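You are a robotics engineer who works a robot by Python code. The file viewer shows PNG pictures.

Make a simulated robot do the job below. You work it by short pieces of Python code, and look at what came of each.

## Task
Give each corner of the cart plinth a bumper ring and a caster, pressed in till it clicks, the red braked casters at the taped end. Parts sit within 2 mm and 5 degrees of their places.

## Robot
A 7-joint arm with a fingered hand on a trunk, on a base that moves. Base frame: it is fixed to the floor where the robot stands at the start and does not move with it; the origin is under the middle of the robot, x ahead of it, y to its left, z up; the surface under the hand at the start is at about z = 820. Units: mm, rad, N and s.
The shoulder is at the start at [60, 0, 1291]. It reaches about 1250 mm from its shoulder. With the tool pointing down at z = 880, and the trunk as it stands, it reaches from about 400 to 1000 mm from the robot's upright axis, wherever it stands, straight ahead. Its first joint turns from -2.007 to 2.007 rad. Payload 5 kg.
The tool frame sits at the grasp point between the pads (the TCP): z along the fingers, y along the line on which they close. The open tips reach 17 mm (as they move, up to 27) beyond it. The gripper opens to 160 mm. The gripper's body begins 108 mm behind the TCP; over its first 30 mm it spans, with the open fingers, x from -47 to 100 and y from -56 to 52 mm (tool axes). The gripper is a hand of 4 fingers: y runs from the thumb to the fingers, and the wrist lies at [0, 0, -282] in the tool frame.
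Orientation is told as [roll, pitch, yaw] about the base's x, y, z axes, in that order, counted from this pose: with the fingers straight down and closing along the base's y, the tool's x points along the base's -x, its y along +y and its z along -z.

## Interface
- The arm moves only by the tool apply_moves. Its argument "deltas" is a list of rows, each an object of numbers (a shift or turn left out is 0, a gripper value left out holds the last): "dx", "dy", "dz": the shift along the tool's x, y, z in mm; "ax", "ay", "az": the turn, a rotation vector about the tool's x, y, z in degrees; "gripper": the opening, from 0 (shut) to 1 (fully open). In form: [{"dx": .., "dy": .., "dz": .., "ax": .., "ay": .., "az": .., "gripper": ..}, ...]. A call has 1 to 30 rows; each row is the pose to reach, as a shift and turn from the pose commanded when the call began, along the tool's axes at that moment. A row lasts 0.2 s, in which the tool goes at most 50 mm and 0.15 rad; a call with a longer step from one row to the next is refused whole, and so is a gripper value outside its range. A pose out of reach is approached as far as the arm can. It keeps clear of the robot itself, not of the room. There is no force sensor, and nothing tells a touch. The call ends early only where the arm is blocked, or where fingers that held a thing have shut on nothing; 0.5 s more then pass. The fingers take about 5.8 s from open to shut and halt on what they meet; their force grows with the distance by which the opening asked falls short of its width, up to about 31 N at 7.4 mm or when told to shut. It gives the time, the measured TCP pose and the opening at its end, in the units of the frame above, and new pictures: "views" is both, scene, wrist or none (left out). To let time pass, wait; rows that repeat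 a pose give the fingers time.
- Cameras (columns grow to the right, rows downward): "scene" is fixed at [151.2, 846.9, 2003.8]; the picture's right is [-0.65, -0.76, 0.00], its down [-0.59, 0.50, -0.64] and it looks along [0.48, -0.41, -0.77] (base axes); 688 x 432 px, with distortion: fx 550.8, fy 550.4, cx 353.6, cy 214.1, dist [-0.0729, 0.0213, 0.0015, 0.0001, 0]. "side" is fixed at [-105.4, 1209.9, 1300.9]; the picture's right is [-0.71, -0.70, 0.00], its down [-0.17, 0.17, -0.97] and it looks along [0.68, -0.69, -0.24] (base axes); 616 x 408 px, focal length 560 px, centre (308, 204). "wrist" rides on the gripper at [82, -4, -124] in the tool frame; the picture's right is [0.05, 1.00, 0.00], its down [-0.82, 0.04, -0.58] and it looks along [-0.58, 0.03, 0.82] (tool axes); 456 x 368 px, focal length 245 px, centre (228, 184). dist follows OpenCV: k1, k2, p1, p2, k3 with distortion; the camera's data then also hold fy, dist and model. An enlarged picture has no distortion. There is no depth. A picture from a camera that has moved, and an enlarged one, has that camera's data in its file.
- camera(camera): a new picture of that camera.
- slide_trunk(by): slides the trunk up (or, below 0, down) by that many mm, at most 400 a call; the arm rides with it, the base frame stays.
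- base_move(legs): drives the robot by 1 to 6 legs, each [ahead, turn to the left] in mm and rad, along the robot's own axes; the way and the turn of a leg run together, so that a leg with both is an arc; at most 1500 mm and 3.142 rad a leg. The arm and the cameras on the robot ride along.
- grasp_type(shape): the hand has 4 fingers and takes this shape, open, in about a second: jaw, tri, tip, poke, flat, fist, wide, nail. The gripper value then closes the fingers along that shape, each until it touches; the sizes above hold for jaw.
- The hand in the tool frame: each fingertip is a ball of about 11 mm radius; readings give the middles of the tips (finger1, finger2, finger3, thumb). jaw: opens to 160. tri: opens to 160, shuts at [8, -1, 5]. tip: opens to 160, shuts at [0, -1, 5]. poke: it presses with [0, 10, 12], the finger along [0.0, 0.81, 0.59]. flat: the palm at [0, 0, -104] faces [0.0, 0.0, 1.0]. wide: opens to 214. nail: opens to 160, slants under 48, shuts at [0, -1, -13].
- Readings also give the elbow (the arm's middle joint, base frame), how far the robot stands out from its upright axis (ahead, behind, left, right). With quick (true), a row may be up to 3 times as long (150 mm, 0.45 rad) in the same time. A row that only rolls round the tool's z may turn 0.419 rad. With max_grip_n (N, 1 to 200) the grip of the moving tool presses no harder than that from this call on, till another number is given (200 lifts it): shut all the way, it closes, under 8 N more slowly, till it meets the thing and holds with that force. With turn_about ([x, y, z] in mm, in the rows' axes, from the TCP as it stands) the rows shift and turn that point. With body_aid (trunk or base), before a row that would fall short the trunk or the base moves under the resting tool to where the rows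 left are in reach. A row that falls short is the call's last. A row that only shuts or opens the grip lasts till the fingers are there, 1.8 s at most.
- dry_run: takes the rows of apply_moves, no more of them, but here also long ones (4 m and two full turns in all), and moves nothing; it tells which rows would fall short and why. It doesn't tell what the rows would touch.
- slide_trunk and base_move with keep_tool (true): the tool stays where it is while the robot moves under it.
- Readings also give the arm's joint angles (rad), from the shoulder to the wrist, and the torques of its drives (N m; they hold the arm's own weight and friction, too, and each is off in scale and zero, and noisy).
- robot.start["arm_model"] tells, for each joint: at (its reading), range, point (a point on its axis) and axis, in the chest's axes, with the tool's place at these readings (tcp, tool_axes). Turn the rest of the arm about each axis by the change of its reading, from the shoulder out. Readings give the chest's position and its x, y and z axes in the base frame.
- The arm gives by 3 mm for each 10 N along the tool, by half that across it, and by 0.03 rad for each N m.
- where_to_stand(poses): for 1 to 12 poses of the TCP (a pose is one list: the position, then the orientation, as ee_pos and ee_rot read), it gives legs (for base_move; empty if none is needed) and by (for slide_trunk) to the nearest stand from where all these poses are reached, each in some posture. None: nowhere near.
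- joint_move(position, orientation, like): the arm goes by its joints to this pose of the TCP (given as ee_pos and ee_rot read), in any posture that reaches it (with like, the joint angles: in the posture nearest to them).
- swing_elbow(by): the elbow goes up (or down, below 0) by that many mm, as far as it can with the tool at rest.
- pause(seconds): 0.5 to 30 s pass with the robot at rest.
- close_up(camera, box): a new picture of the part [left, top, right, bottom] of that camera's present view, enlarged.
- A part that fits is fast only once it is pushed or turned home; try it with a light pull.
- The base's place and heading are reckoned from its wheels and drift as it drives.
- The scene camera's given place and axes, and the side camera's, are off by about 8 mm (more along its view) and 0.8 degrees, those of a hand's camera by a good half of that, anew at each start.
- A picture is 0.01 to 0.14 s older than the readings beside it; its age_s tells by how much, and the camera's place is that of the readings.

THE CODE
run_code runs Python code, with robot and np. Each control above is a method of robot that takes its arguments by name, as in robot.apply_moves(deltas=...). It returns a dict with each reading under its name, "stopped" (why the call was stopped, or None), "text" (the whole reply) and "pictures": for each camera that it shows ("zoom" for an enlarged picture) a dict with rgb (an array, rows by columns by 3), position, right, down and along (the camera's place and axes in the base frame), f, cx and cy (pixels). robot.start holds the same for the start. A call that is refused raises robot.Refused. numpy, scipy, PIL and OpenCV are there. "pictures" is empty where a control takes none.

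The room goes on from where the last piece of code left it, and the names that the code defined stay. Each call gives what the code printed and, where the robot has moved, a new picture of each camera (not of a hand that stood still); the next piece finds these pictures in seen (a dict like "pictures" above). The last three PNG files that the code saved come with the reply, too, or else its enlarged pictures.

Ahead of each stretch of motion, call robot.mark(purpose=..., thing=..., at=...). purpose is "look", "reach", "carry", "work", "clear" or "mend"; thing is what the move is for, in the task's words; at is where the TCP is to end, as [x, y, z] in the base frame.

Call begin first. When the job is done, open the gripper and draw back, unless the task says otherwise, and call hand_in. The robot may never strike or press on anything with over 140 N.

Request:
begin()

```text
The code runs in /workdir/runs/start0.
time: 0.0
ee_pos: [626.7, -121.9, 1125.1]
ee_rot: [0.002, 0.001, 0.001]
opening: 160.2
shape: jaw
fingertips: [[30.7, 89.9, 7.3], [-0.2, 89.8, 7.0], [-29.7, 90.5, 7.1], [0.1, -92.0, 3.7]]
joint angles: [0.55, 0.457, 0.41, 2.004, -0.265, 0.733, -1.55]
joint torques: [1.36, -30.97, 1.93, -11.13, -0.11, 0.27, -0.16]
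elbow: [285.0, -119.3, 1722.6]
trunk travel left (down, up): [-646.0, 344.0]
robot x, y, heading: [1.0, 1.1, -0.001]
stands out: [682.0, 310.0, 350.0, 350.0]
chest position: [0.6, -0.4, 1290.3]
chest axes: [[1.0, 0.0, -0.0001], [0.0, 1.0, 0.0], [0.0001, 0.0, 1.0]]
at 0 s; pictures: scene, wrist, side
```

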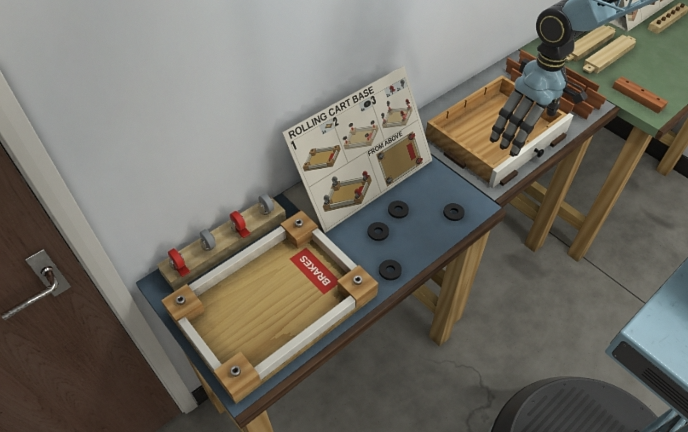

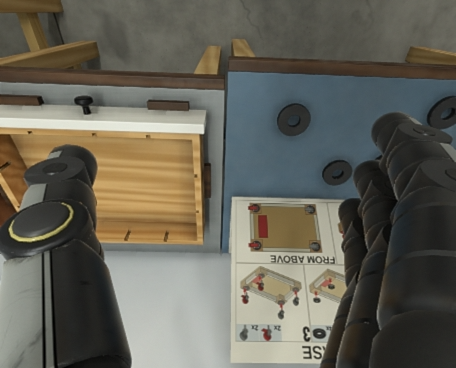

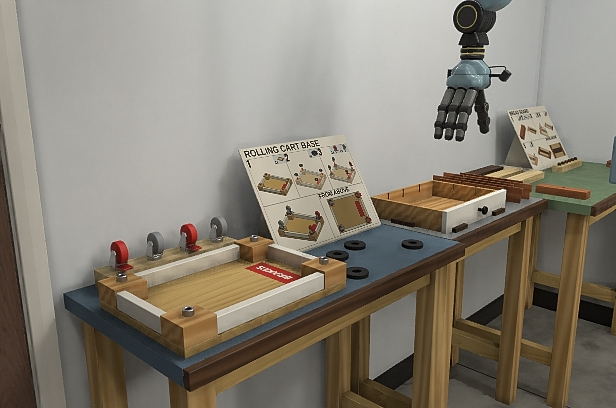

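```python
from PIL import Image
import json
def save(p,name):
    Image.fromarray(p['rgb']).save(name)
print(robot.start.keys())
print(robot.start['arm_model'])
for k,p in robot.start['pictures'].items():
    print(k,{a:b for a,b in p.items() if a!='rgb'})
r=robot.close_up(camera='scene',box=[270,60,450,240]); save(r['pictures']['zoom'],'a.png')
print(r['text'], {a:b for a,b in r['pictures']['zoom'].items() if a!='rgb'}, r['pictures']['zoom']['rgb'].shape)
r=robot.close_up(camera='side',box=[230,125,390,255]); save(r['pictures']['zoom'],'b.png')
r=robot.close_up(camera='scene',box=[150,180,300,300]); save(r['pictures']['zoom'],'c.png')
```

```text
dict_keys(['stopped', 'text', 'time', 'ee_pos', 'ee_rot', 'opening', 'shape', 'fingertips', 'joint angles', 'joint torques', 'elbow', 'trunk travel left (down, up)', 'robot x, y, heading', 'stands out', 'chest position', 'chest axes', 'pictures', 'arm_model'])
{'at': [0.54995, 0.4564, 0.41103, 2.00346, -0.26494, 0.73286, -1.54915], 'range': [[-1.95477, 1.95477], [-0.31416, 2.70526], [-2.56563, 2.56563], [0.03491, 2.56563], [-2.86234, 2.86234], [-2.00713, 2.00713], [-3.00197, 3.00197]], 'point': [[59.9, 0.0, -99.9], [59.9, 0.0, 0.1], [116.2, -34.5, 134.5], [286.8, -118.9, 430.7], [416.7, -127.3, 349.0], [626.3, -122.5, 116.2], [626.3, -122.4, 46.2]], 'axis': [[0.0001, 0.0, -1.0], [0.5227, 0.8525, 0.0], [0.3757, -0.2304, 0.8976], [0.1734, 0.969, 0.1761], [0.669, 0.0153, -0.7431], [-0.0218, 0.9998, 0.0009], [0.0002, 0.001, -1.0]], 'slides': [False, False, False, False, False, False, False], 'tcp': [626.3, -122.2, -165.5], 'tool_axes': [[-1.0, -0.0002, -0.0002], [-0.0002, 1.0, 0.001], [0.0002, 0.001, -1.0]]}
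scene {'position': array([ 151.2,  846.9, 2003.8]), 'right': array([-0.6483, -0.7614,  0.    ]), 'down': array([-0.5872,  0.4999, -0.6366]), 'along': array([ 0.4848, -0.4127, -0.7712]), 'f': 550.8, 'cx': 353.6, 'cy': 214.1, 'fy': 550.4, 'dist': array([-0.0729,  0.0213,  0.0015,  0.0001,  0.    ]), 'model': 'radial', 'age_s': 0.071}
wrist {'position': array([ 546.5, -127.1, 1250. ]), 'right': array([-5.010e-02,  9.988e-01,  4.000e-04]), 'down': array([0.8153, 0.0407, 0.5776]), 'along': array([ 0.5769,  0.0293, -0.8163]), 'f': 244.6, 'cx': 228.0, 'cy': 184.0, 'age_s': 0.019}
side {'position': array([-105.4, 1209.9, 1300.9]), 'right': array([-0.7112, -0.703 ,  0.    ]), 'down': array([-0.1686,  0.1705, -0.9708]), 'along': array([ 0.6825, -0.6905, -0.2398]), 'f': 560.5, 'cx': 308.0, 'cy': 204.0, 'age_s': 0.11}
2.39 times; it has an f, cx and cy of its own {'position': array([ 151.2,  846.9, 2003.8]), 'right': array([-0.6483, -0.7614,  0.    ]), 'down': array([-0.5872,  0.4999, -0.6366]), 'along': array([ 0.4848, -0.4127, -0.7712]), 'f': 1314.5, 'cx': 328.5, 'cy': 371.3, 'age_s': 0.071} (433, 688, 3)
at 0 s; pictures: a.png, b.png, c.png
```

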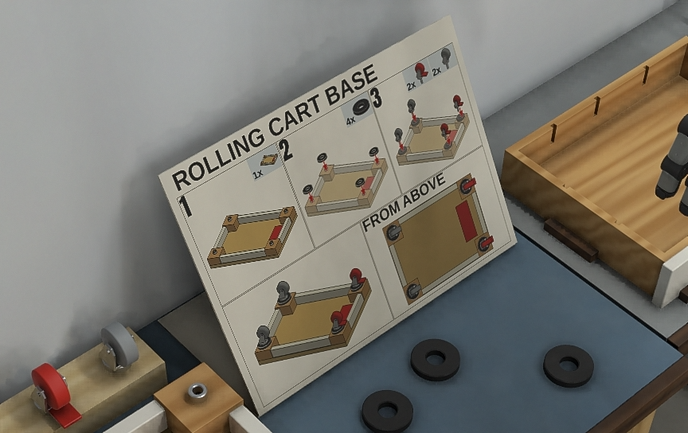

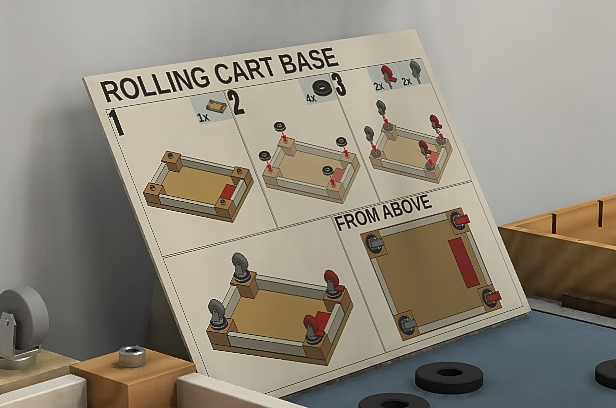

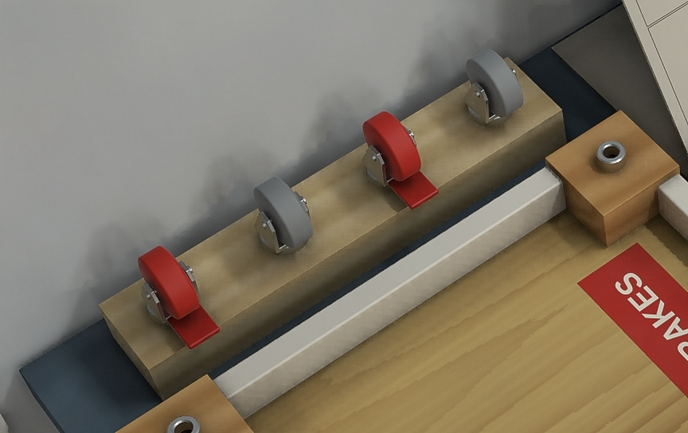

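```python
def zoom(cam,box,name=None):
    r=robot.close_up(camera=cam,box=box); p=r['pictures']['zoom']
    if name: save(p,name)
    return p
p=zoom('side',[310,185,380,240],'a.png')
p=zoom('side',[275,195,335,250],'b.png')
p=zoom('side',[95,210,235,300],'c.png')
```

```text
at 0 s; pictures: a.png, b.png, c.png
```

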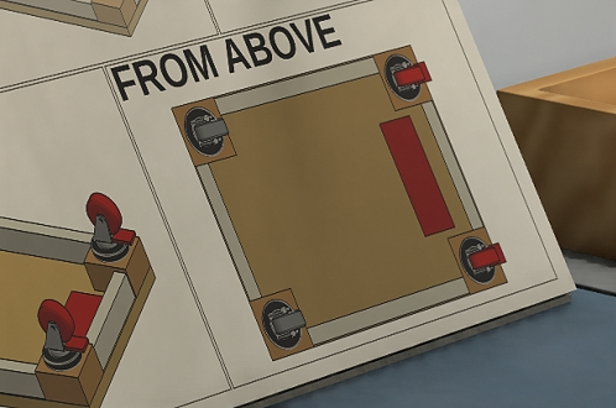

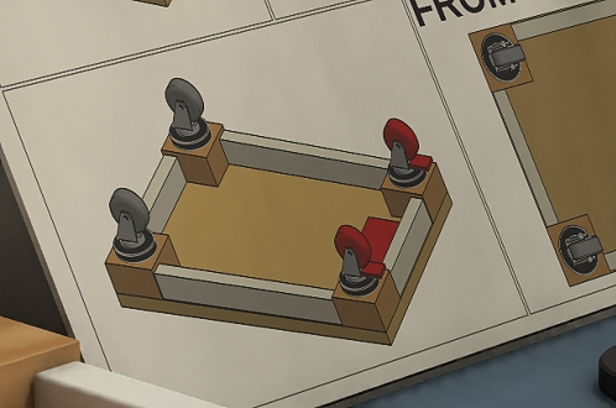

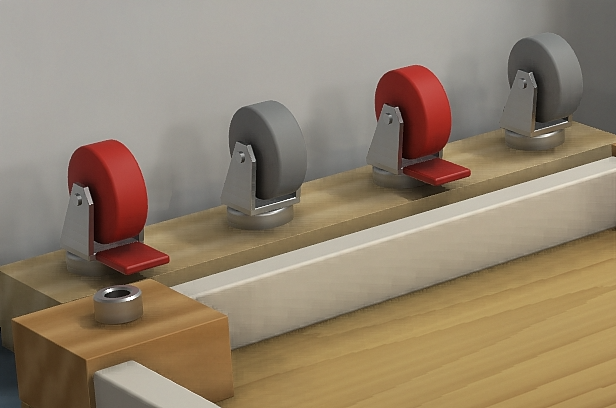

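```python
import cv2
from scipy.spatial.transform import Rotation as Rot
from scipy.optimize import least_squares
np.set_printoptions(precision=2,suppress=True,linewidth=160)
def ray(p,u,v):
    if 'dist' in p:
        K=np.array([[p['f'],0,p['cx']],[0,p.get('fy',p['f']),p['cy']],[0,0,1]])
        x,y=cv2.undistortPoints(np.array([[[u,v]]],float),K,np.array(p['dist']))[0,0]
    else:
        x,y=(u-p['cx'])/p['f'],(v-p['cy'])/p['f']
    d=p['right']*x+p['down']*y+p['along']
    return np.array(p['position'],float),d/np.linalg.norm(d)
def onz(p,u,v,z):
    o,d=ray(p,u,v); return o+d*(z-o[2])/d[2]
def tri(rs):
    A=np.zeros((3,3));b=np.zeros(3)
    for o,d in rs:
        M=np.eye(3)-np.outer(d,d);A+=M;b+=M@o
    X=np.linalg.solve(A,b)
    return X,[np.linalg.norm(np.cross(X-o,d)) for o,d in rs]
S=robot.start['pictures']
pts={'sA':((299,223),(254,238)),'sB':((357.5,280),(323.5,259.5)),'sC':((236,371),(187.5,309)),'sD':((181,299),(121.5,275)),
'r1':((398,209),(337,254)),'r2':((378,231),(318,266)),'r3':((390,269),(357,271)),'r4':((453.5,212),(412,243))}
for k,(a,b) in pts.items():
    print(k,tri([ray(S['scene'],*a),ray(S['side'],*b)]), onz(S['scene'],*a,830))
p=zoom('scene',[350,185,480,290],'a.png')
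p=zoom('side',[300,225,440,295],'b.png')
p=zoom('scene',[150,190,390,410],'c.png')
```

```text
sA (array([913.97, 374.88, 892.42]), [np.float64(6.021367874905905), np.float64(6.021367874905756)]) [961.71 352.61 830.  ]
sB (array([682.78, 373.88, 894.17]), [np.float64(6.431584476681645), np.float64(6.4315844766818655)]) [718.9  350.75 830.  ]
sC (array([678.81, 720.57, 892.06]), [np.float64(4.9570774855104895), np.float64(4.957077485510363)]) [711.87 717.48 830.  ]
sD (array([912.45, 722.17, 891.95]), [np.float64(5.0839658648979755), np.float64(5.083965864897695)]) [958.52 719.5  830.  ]
r1 (array([853.78, 103.  , 797.83]), [np.float64(16.271731651055575), np.float64(16.271731651055568)]) [822.95 112.6  830.  ]
r2 (array([834.92, 197.56, 792.38]), [np.float64(16.78709624388282), np.float64(16.78709624388266)]) [801.45 206.99 830.  ]
r3 (array([679.23, 266.06, 839.85]), [np.float64(7.9972074392071875), np.float64(7.997207439207262)]) [690.23 265.91 830.  ]
r4 (array([703.14,   7.97, 842.9 ]), [np.float64(6.7524307721225885), np.float64(6.752430772122583)]) [714.96   2.42 830.  ]
at 0 s; pictures: a.png, b.png, c.png
```

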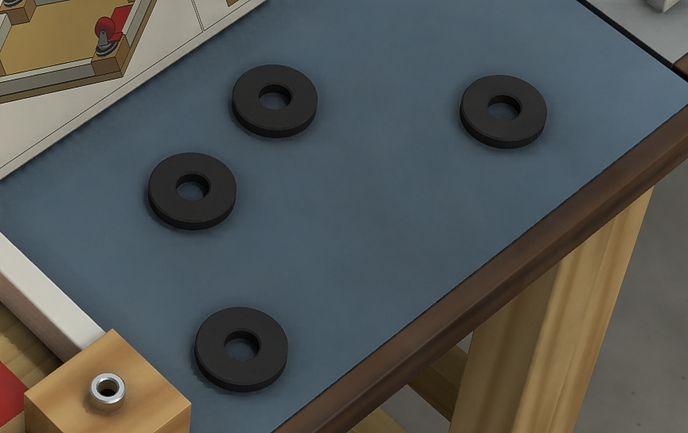

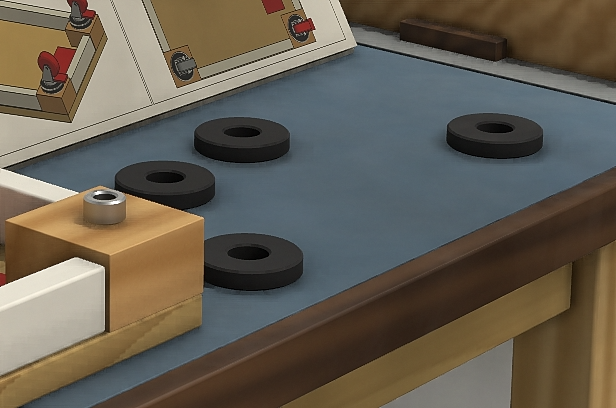

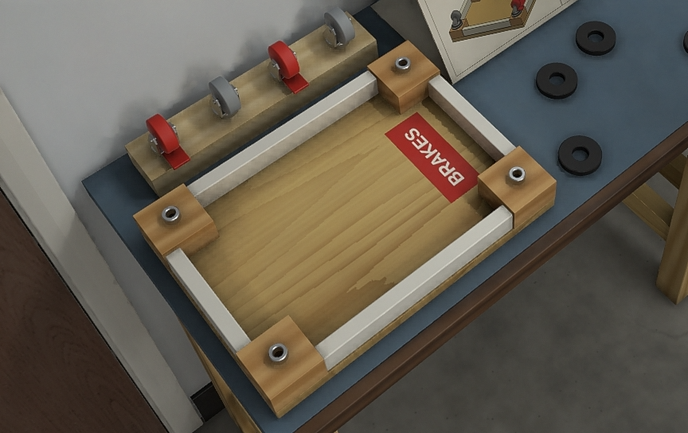

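```python
def proj(p,X):
    X=np.atleast_2d(np.array(X,float))-p['position']
    x=X@p['right']/(X@p['along']); y=X@p['down']/(X@p['along'])
    if 'dist' in p:
        k1,k2,p1,p2,k3=p['dist']; r2=x*x+y*y; s=1+k1*r2+k2*r2*r2
        x,y=x*s+2*p1*x*y+p2*(r2+2*x*x), y*s+p1*(r2+2*y*y)+2*p2*x*y
    return np.stack([p['f']*x+p['cx'],p.get('fy',p['f'])*y+p['cy']],-1)
def zat(cam,X,mag=6,name=None,base=None):
    b=base or S[cam]
    u,v=proj(b,X)[0]; H,W=b['rgb'].shape[:2]
    w,h=W/mag/2,H/mag/2
    u=min(max(u,w),W-w); v=min(max(v,h),H-h)
    return zoom(cam,[float(u-w),float(v-h),float(u+w),float(v+h)],name)
def crop(p,u,v,r,s):
    u0,v0=int(round(u-r)),int(round(v-r))
    im=Image.fromarray(p['rgb']).crop((u0,v0,u0+2*r,v0+2*r)).resize((2*r*s,2*r*s),Image.BICUBIC)
    return im,(u0,v0)
rough={'sA':[914,375,892],'sB':[683,374,893],'sC':[679,720,892],'sD':[912,722,892],'r1':[820,112,832],'r2':[800,207,832],'r3':[688,266,832],'r4':[712,3,832]}
Z={}
for cam in ['scene','side']:
    sheet=Image.new('RGB',(4*420,2*420))
    for i,(k,X) in enumerate(rough.items()):
        p=zat(cam,X); Z[cam,k]=p
        u,v=proj(p,X)[0]
        im,o=crop(p,u,v,70,3); sheet.paste(im,(420*(i%4),420*(i//4)))
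        print(cam,k,p['f'],o)
    sheet.save(cam+'_s.png')
p=zat('side',[1010,620,900],name='c.png')
```

```text
scene sA 3295.4 (275, 147)
scene sB 3295.4 (274, 146)
scene sC 3211.5 (277, 145)
scene sD 3221.2 (277, 145)
scene r1 3297.9 (273, 147)
scene r2 3297.9 (274, 147)
scene r3 3293.0 (273, 146)
scene r4 3278.4 (272, 147)
side sA 3361.8 (238, 134)
side sB 3361.8 (238, 134)
side sC 3361.8 (238, 134)
side sD 3362.9 (238, 134)
side r1 3361.8 (238, 134)
side r2 3361.8 (238, 134)
side r3 3361.8 (238, 134)
side r4 3361.8 (238, 134)
at 0 s; pictures: scene_s.png, side_s.png, c.png
```

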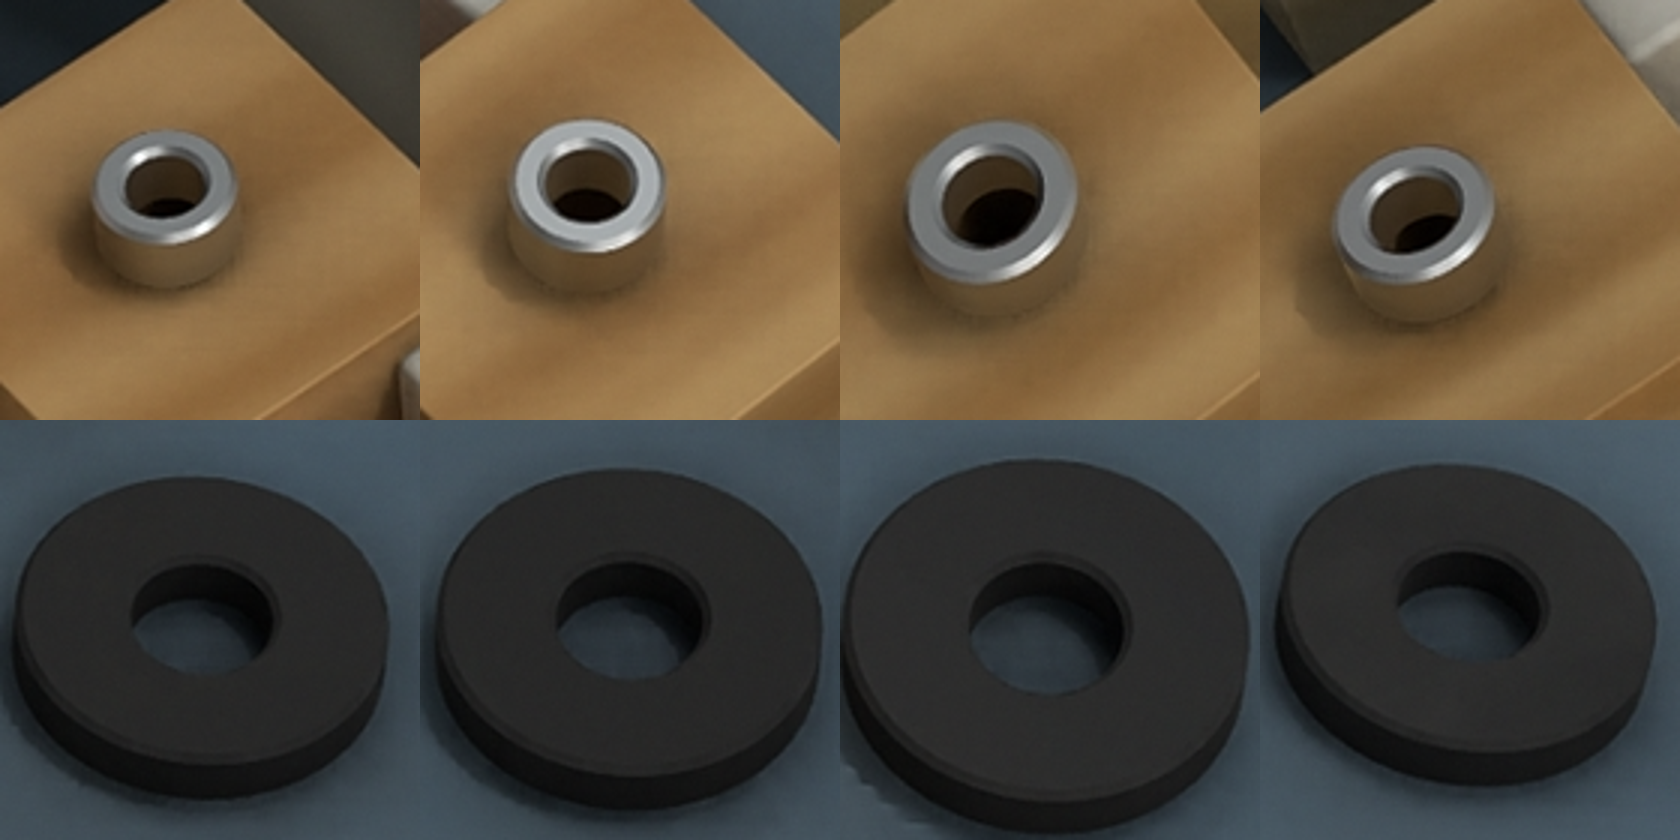

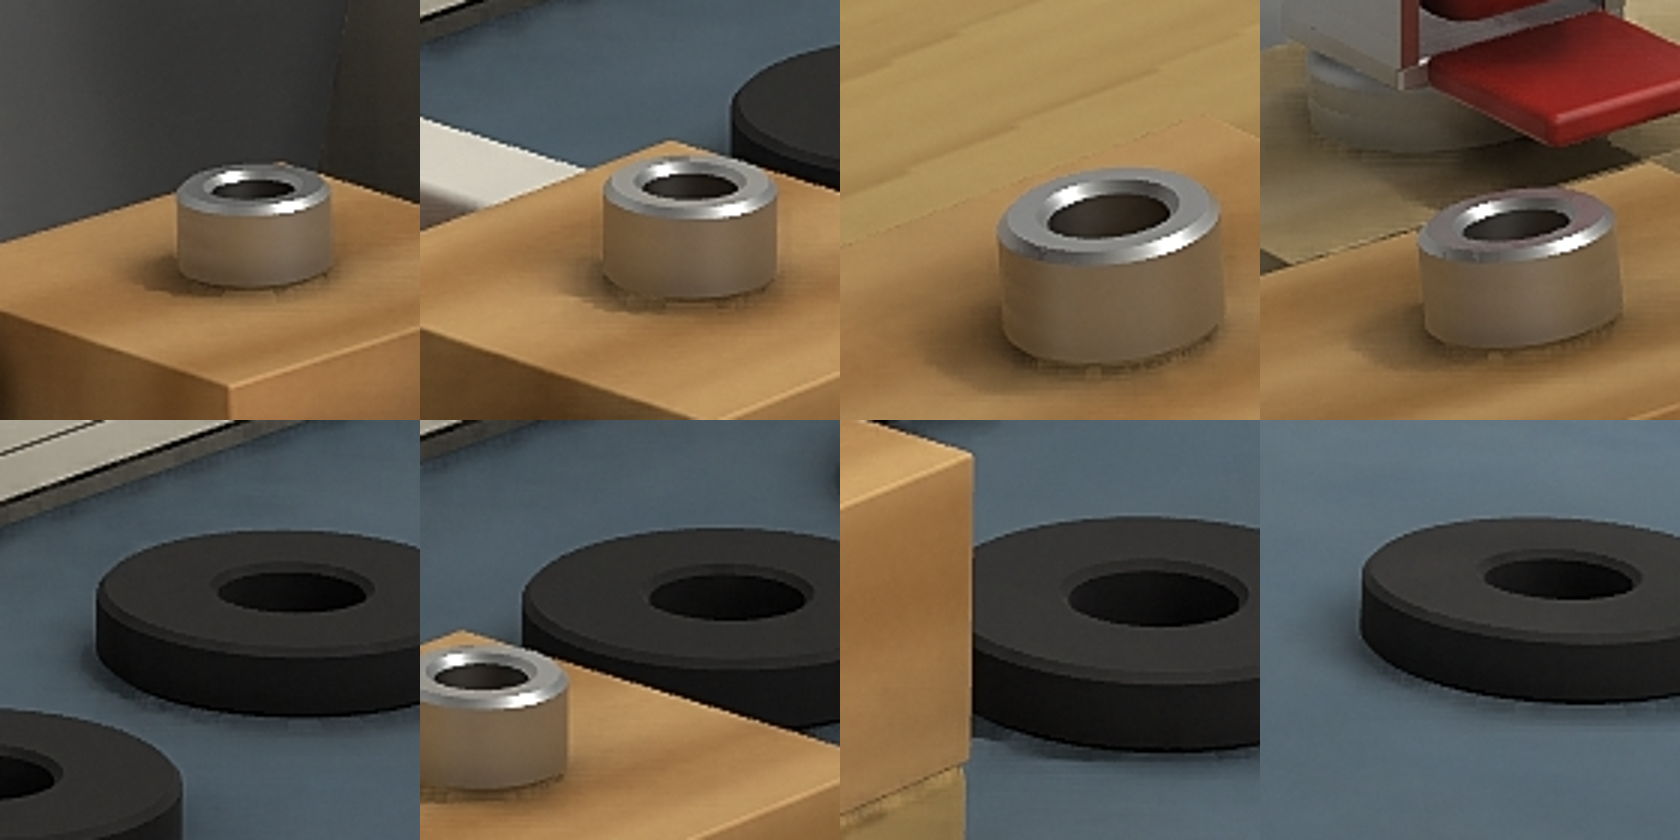

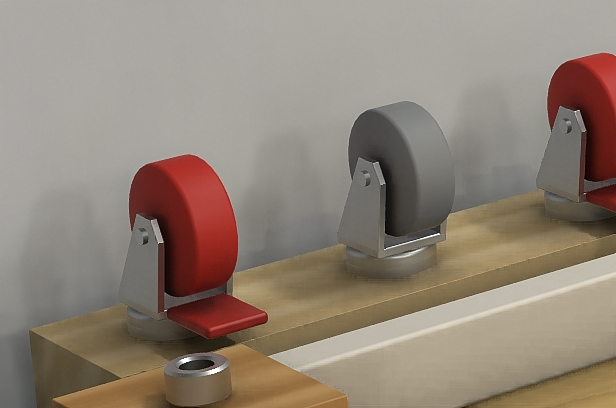

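```python
def sheet(ims,name,cols=2):
    ims=[Image.fromarray(i['rgb']) if isinstance(i,dict) else (Image.fromarray(i) if isinstance(i,np.ndarray) else i) for i in ims]
    w=max(i.width for i in ims);h=max(i.height for i in ims)
    s=Image.new('RGB',(w*cols,h*((len(ims)+cols-1)//cols)))
    for k,i in enumerate(ims): s.paste(i,(w*(k%cols),h*(k//cols)))
    s.save(name)
for k in ['r1','r4','r3']:
    Z['w0',k]=zat('wrist',rough[k])
Z['w0','full']=zoom('wrist',[0,0,456,368])
sheet([Z['w0',k] for k in ['r1','r4','r3','full']],'a.png')
Z['scene','hand']=zat('scene',[627,-122,1190],mag=3)
Z['side','hand']=zat('side',[627,-122,1230],mag=3)
Z['scene','c12']=zat('scene',[1010,640,900],mag=6)
Z['scene','c34']=zat('scene',[1010,450,900],mag=6)
Z['side','c12']=zat('side',[1010,640,910],mag=6)
Z['side','c34']=zat('side',[1010,450,910],mag=6)
sheet([Z['scene','hand'],Z['side','hand']],'b.png')
sheet([Z['scene','c12'],Z['scene','c34'],Z['side','c12'],Z['side','c34']],'c.png')
```

```text
at 0 s; pictures: a.png, b.png, c.png
```

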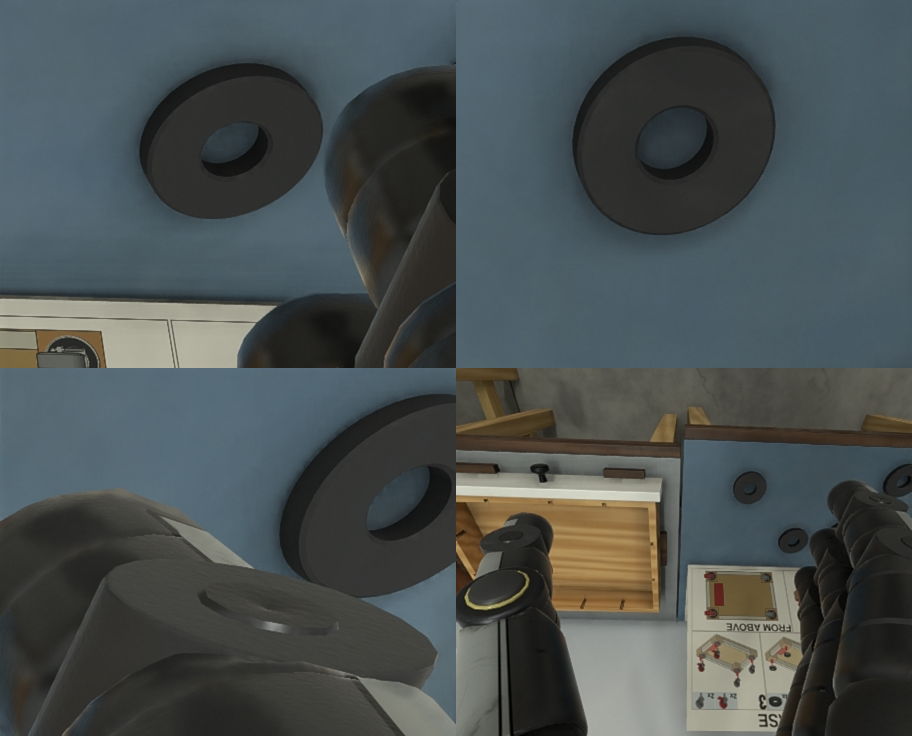

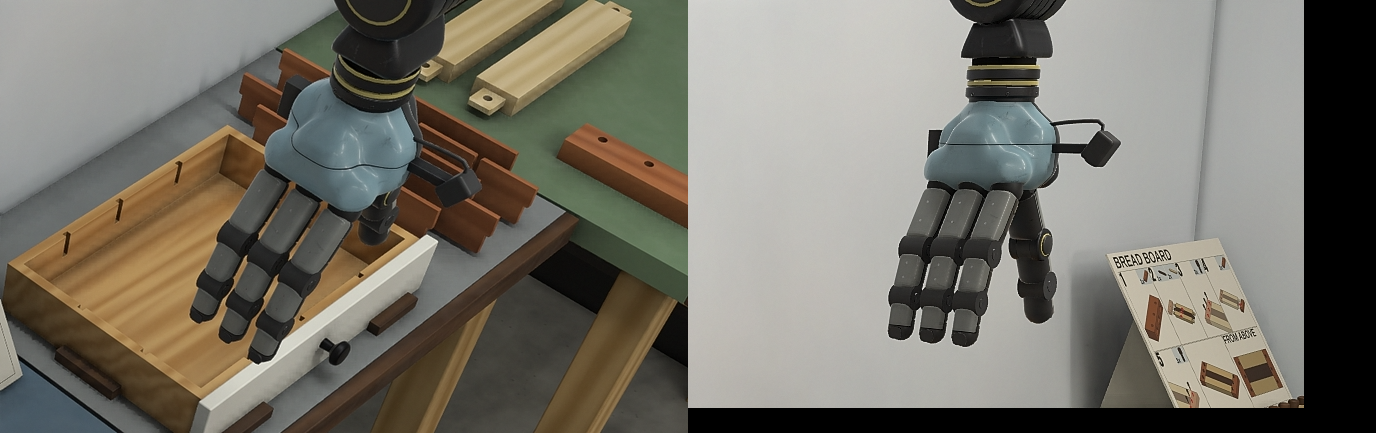

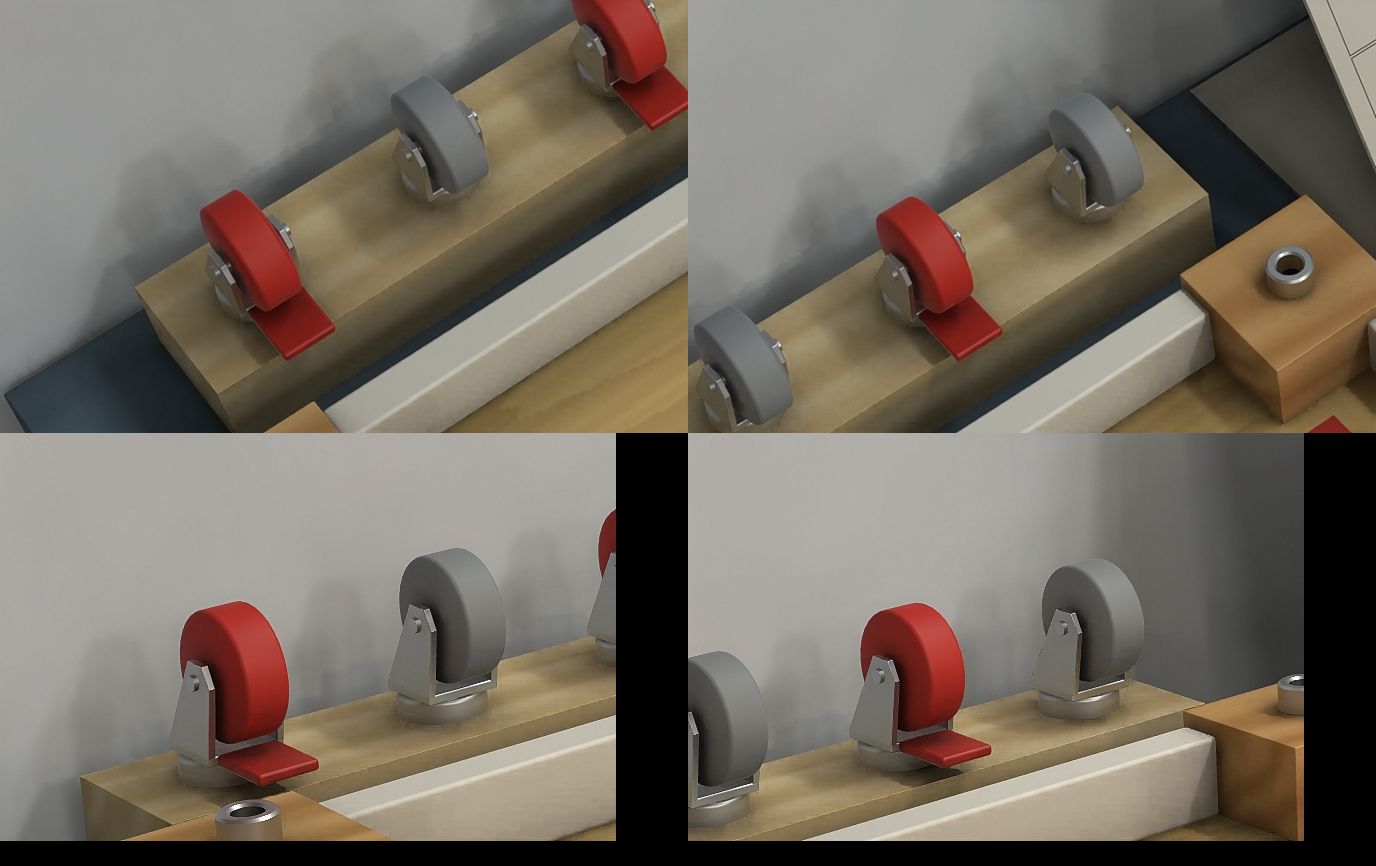

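```python
def camR(p):
    M=np.stack([p['right'],p['down'],p['along']],1); U,_,Vt=np.linalg.svd(M); return U@Vt
def corr(p,e):
    "apply mount error e=(t in cam axes, rotvec in cam axes)"
    q=dict(p); R=camR(p); q['position']=p['position']+R@e[:3]; R=R@Rot.from_rotvec(e[3:]).as_matrix()
    q['right'],q['down'],q['along']=R.T; return q
obs=[]
pk={'scene':dict(sA=(165,183),sB=(167,178),sC=(153,194),sD=(154,207),r1=(204,195),r2=(211,197),r3=(208,205),r4=(210,183)),
    'side':dict(sA=(253,185),sB=(270,183),sC=(269,211),sD=(257,220),r1=(292,168),r2=(306,173),r3=(313,174),r4=(299,155))}
for cam in pk:
    for k,(a,b) in pk[cam].items():
        p=Z[cam,k]; u,v=proj(p,rough[k])[0]; o=(int(round(u-70)),int(round(v-70)))
        obs.append((cam,p,k,(o[0]+a/3,o[1]+b/3),0.7))
obs+=[('wrist',Z['w0','r1'],'r1',(236,150),1.5),('wrist',Z['w0','r4'],'r4',(221,145),1.5)]
for k,a,b in [('f3',(203,309),(212,327)),('f2',(232,329),(244,330)),('f1',(262,349),(277,334))]:
    obs+=[('scene',Z['scene','hand'],k,a,1.5),('side',Z['side','hand'],k,b,1.5)]
for k,z,a,b in [('ax1','c12',(214,270),(194,683-433)),('ax2','c12',(406,156),(416,625-433)),('ax3','c34',(890-688,273),(882-688,678-433)),('ax4','c34',(1064-688,168),(1063-688,629-433)),
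   ('rackBL','c12',(136,288),(80,776-433)),('rackBR','c34',(1117-688,106),(1130-688,679-433)),('blkA','c34',(1181-688,274),(1184-688,712-433)),('blkA2','c34',(1278-688,369),(1297-688,747-433)),('ped1','c12',(287,355),(263,777-433)),('ped1b','c12',(335,325),(319,760-433))]:
    obs+=[('scene',Z['scene',z],k,a,1.5),('side',Z['side',z],k,b,1.5)]
tcp0=np.array([626.8,-122.2,1125.0])
fixed={'f1':tcp0+[-30,90,-7],'f2':tcp0+[0,90,-7],'f3':tcp0+[30,90,-7]}
names=sorted({o[2] for o in obs}-set(fixed))
X0=np.array([tri([ray(o[1],*o[3]) for o in obs if o[2]==k])[0] for k in names])
cams=['scene','side','wrist']
def res(x):
    E={c:x[6*i:6*i+6] for i,c in enumerate(cams)}; P=dict(zip(names,x[18:].reshape(-1,3))); P.update(fixed)
    r=[]
    for c,p,k,uv,s in obs: r+=list((proj(corr(p,E[c]),P[k])[0]-uv)/s)
    for c in cams:
        m=0.55 if c=='wrist' else 1
        r+=list(E[c]/(m*np.array([5,5,8,.009,.009,.009])))
    for g in (['sA','sB','sC','sD'],['r1','r2','r3','r4']):
        zz=np.array([P[k][2] for k in g]); r+=list((zz-zz.mean())/0.1)
    return np.array(r)
sol=least_squares(res,np.r_[np.zeros(18),X0.ravel()],x_scale='jac')
E={c:sol.x[6*i:6*i+6] for i,c in enumerate(cams)}; P=dict(zip(names,sol.x[18:].reshape(-1,3)))
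print(sol.cost)
for c in cams: print(c,E[c][:3],np.degrees(E[c][3:]))
for k in P: print(k,P[k])
sc=corr(S['scene'],E['scene']); sd=corr(S['side'],E['side'])
zt=P['r1'][2]-11
print('table back-left',onz(corr(Z['scene','c12'],E['scene']),4,393,zt))
for n,uv in dict(frontL=(238,421),frontR=(505,209),sheetL=(325,233),sheetR=(432,160)).items(): print(n,onz(sc,*uv,zt))
print('sheet top',tri([ray(sc,282,132),ray(sd,238,149)]),tri([ray(sc,404,67),ray(sd,344,134)]))
for uv in [(493,425),(520,393),(575,376),(620,385)]: print('base',onz(sc,*uv,300),onz(sc,*uv,200))
```

```text
83.604859527641
scene [ 4.96 -3.59  0.17] [-0.51  0.23  0.  ]
side [ 0.14 -1.01 -3.68] [-0.42 -0.06  0.44]
wrist [-0.23 -0.38  1.28] [ 0.04 -0.16  0.14]
ax1 [1004.74  692.4   900.88]
ax2 [1003.94  603.    901.41]
ax3 [1006.81  511.9   899.88]
ax4 [1007.11  422.58  900.53]
blkA [944.13 408.81 874.92]
blkA2 [874.33 407.58 875.81]
ped1 [969.73 686.46 872.27]
ped1b [969.86 664.24 872.55]
r1 [808.15 109.56 828.91]
r2 [787.5 203.6 828.9]
r3 [675.57 263.35 828.91]
r4 [701.21  -1.99 828.89]
rackBL [1050.41  717.26  859.81]
rackBR [1053.16  361.54  855.3 ]
sA [909.13 374.28 887.74]
sB [678.75 371.24 887.73]
sC [674.62 720.7  887.72]
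sD [905.98 723.87 887.72]
table back-left [1070.45  780.67  817.91]
frontL [606.11 773.04 817.91]
frontR [ 617.39 -124.55  817.91]
sheetL [879.75 313.85 817.91]
sheetR [ 886.11 -105.67  817.91]
sheet top (array([1027.83,  319.15, 1085.  ]), [np.float64(0.8569307894842055), np.float64(0.8569307894841004)]) (array([1025.99,  -94.18, 1084.53]), [np.float64(1.38028902602792), np.float64(1.3802890260279328)])
base [284.91 154.65 300.  ] [292.81 114.41 200.  ]
base [294.96  11.59 300.  ] [303.45 -37.04 200.  ]
base [ 211.52 -170.12  300.  ] [ 215.12 -229.41  200.  ]
base [  94.5  -256.41  300.  ] [  91.24 -320.76  200.  ]
at 0 s; pictures: none, as the robot has not moved
```

```python
Z['scene','wall']=zoom('scene',[120,330,270,430]); Z['side','wall']=zoom('side',[0,250,200,408]); Z['scene','wall2']=zoom('scene',[0,230,200,350])
sheet([Z['scene','wall'],Z['side','wall'],Z['scene','wall2']],'a.png')
poses=[[701,-2,845,0,0,0],[808,110,845,0,0,0],[675,263,845,0,0,-0.8],[679,371,900,0,0,1.571],[675,720,900,0,0,1.571],[906,724,900,0,0,1.571],[1015,676,890,0,0,0],[1015,676,980,0,0,0],[1015,405,890,0,0,0]]
print(robot.where_to_stand(poses=poses)['text'])
print(robot.start['text'])
```

```text
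legs: [[0.0, 0.644], [375.0, 0.0], [0.0, -0.644]]
by: 0.0
time: 0.0
ee_pos: [626.7, -121.9, 1125.1]
ee_rot: [0.002, 0.001, 0.001]
opening: 160.2
shape: jaw
fingertips: [[30.7, 89.9, 7.3], [-0.2, 89.8, 7.0], [-29.7, 90.5, 7.1], [0.1, -92.0, 3.7]]
joint angles: [0.55, 0.457, 0.41, 2.004, -0.265, 0.733, -1.55]
joint torques: [1.36, -30.97, 1.93, -11.13, -0.11, 0.27, -0.16]
elbow: [285.0, -119.3, 1722.6]
trunk travel left (down, up): [-646.0, 344.0]
robot x, y, heading: [1.0, 1.1, -0.001]
stands out: [682.0, 310.0, 350.0, 350.0]
chest position: [0.6, -0.4, 1290.3]
chest axes: [[1.0, 0.0, -0.0001], [0.0, 1.0, 0.0], [0.0001, 0.0, 1.0]]
at 0 s; pictures: scene, wrist, side, a.png
```

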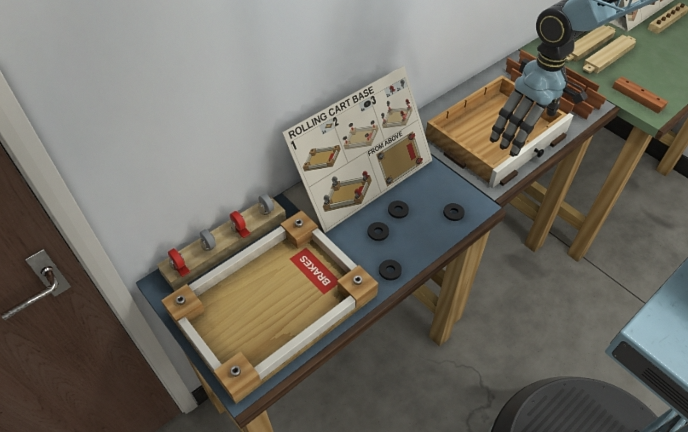

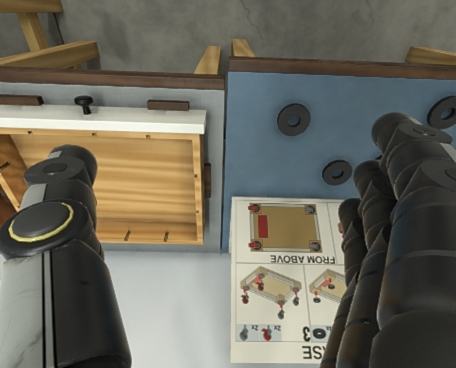

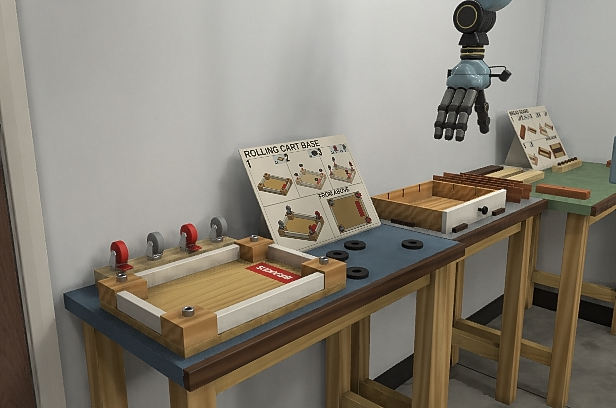

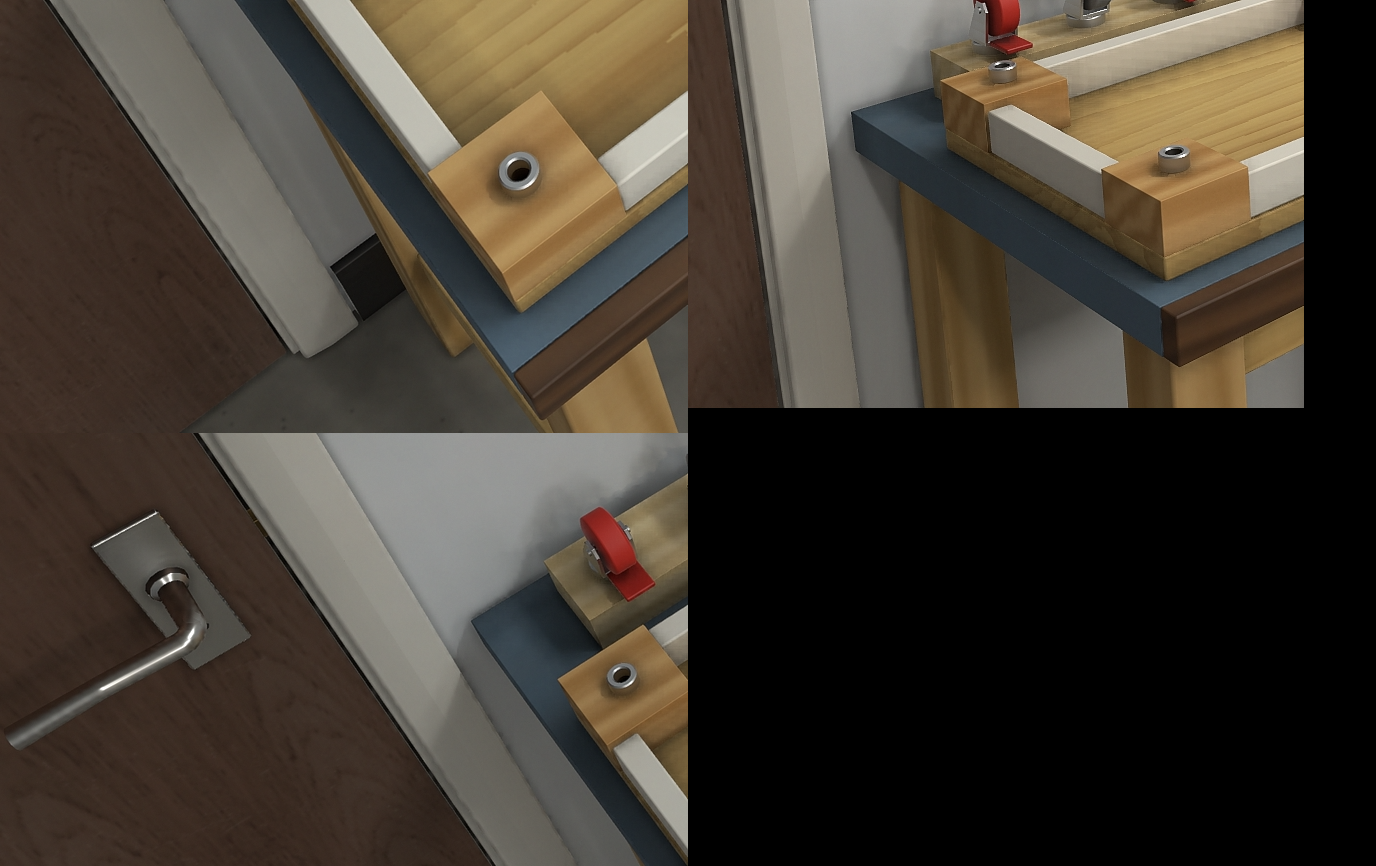

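```python
q=corr(Z['scene','wall'],E['scene'])
for uv in [(361,320),(405,290),(310,358),(288,352),(190,428),(453,357)]: print(uv,onz(q,*uv,0))
# door frame / wall edge in both cameras (a vertical line)
q2=corr(Z['side','wall'],E['side'])
def xyline(o,d): return o[:2],d[:2]/np.linalg.norm(d[:2])
o1,d1=xyline(*ray(q,330,268)); o2,d2=xyline(*ray(q2,835-688,200))
t=np.linalg.solve(np.c_[d1,-d2],o2-o1); print(o1+t[0]*d1)
print(tri([ray(corr(Z['scene','wall2'],E['scene']),471,621-433),ray(q2,851-688,113)]))
print(tri([ray(q,512,375),ray(q2,1162-688,308)]),tri([ray(q,541,421),ray(q2,1178-688,366)]))
p=zat('side',[627,-122,1400],mag=3); p2=zat('scene',[627,-122,1370],mag=3)
sheet([p,p2],'a.png')
```

```text
(361, 320) [1063.88  806.09    0.  ]
(405, 290) [1061.94  762.9     0.  ]
(310, 358) [1063.64  856.67    0.  ]
(288, 352) [1080.62  868.59    0.  ]
(190, 428) [1077.58  963.97    0.  ]
(453, 357) [983.88 761.96   0.  ]
[1066.29  805.43]
(array([1071.51,  781.33,  815.86]), [np.float64(0.4662409351076444), np.float64(0.46624093510744097)])
(array([615.71, 775.19, 817.61]), [np.float64(1.3415349824707852), np.float64(1.3415349824708422)]) (array([599.86, 775.34, 783.36]), [np.float64(0.536879341268178), np.float64(0.5368793412679443)])
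at 0 s; pictures: a.png
```

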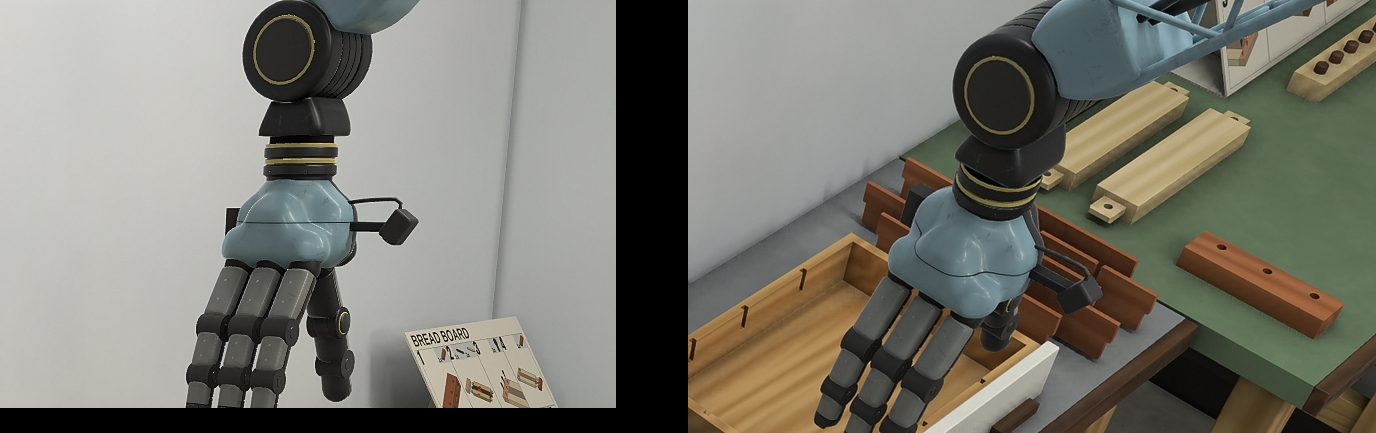

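```python
robot.mark(purpose='reach',thing='bumper ring',at=[757,298,1125])
r=robot.base_move(legs=[[0,1.27],[440,0],[0,-1.27]])
print(r['text']); last=r
```

```text
time: 9.2
ee_pos: [775.4, 277.1, 1126.5]
ee_rot: [0.001, -0.001, -0.03]
opening: 160.2
shape: jaw
fingertips: [[30.2, 89.8, 5.8], [0.5, 89.8, 6.2], [-30.2, 90.4, 5.7], [0.1, -92.0, 3.7]]
joint angles: [0.552, 0.456, 0.412, 2.004, -0.264, 0.733, -1.55]
joint torques: [-0.09, -30.61, 4.13, -10.61, -0.18, 0.01, -0.05]
elbow: [435.1, 287.4, 1723.8]
trunk travel left (down, up): [-646.0, 344.0]
robot x, y, heading: [156.9, 420.6, -0.032]
stands out: [681.0, 310.0, 350.0, 350.0]
chest position: [154.0, 416.1, 1291.3]
chest axes: [[0.9996, -0.0297, 0.0], [0.0297, 0.9996, -0.0002], [0.0001, 0.0002, 1.0]]
at 9 s; pictures: scene, wrist, side
```

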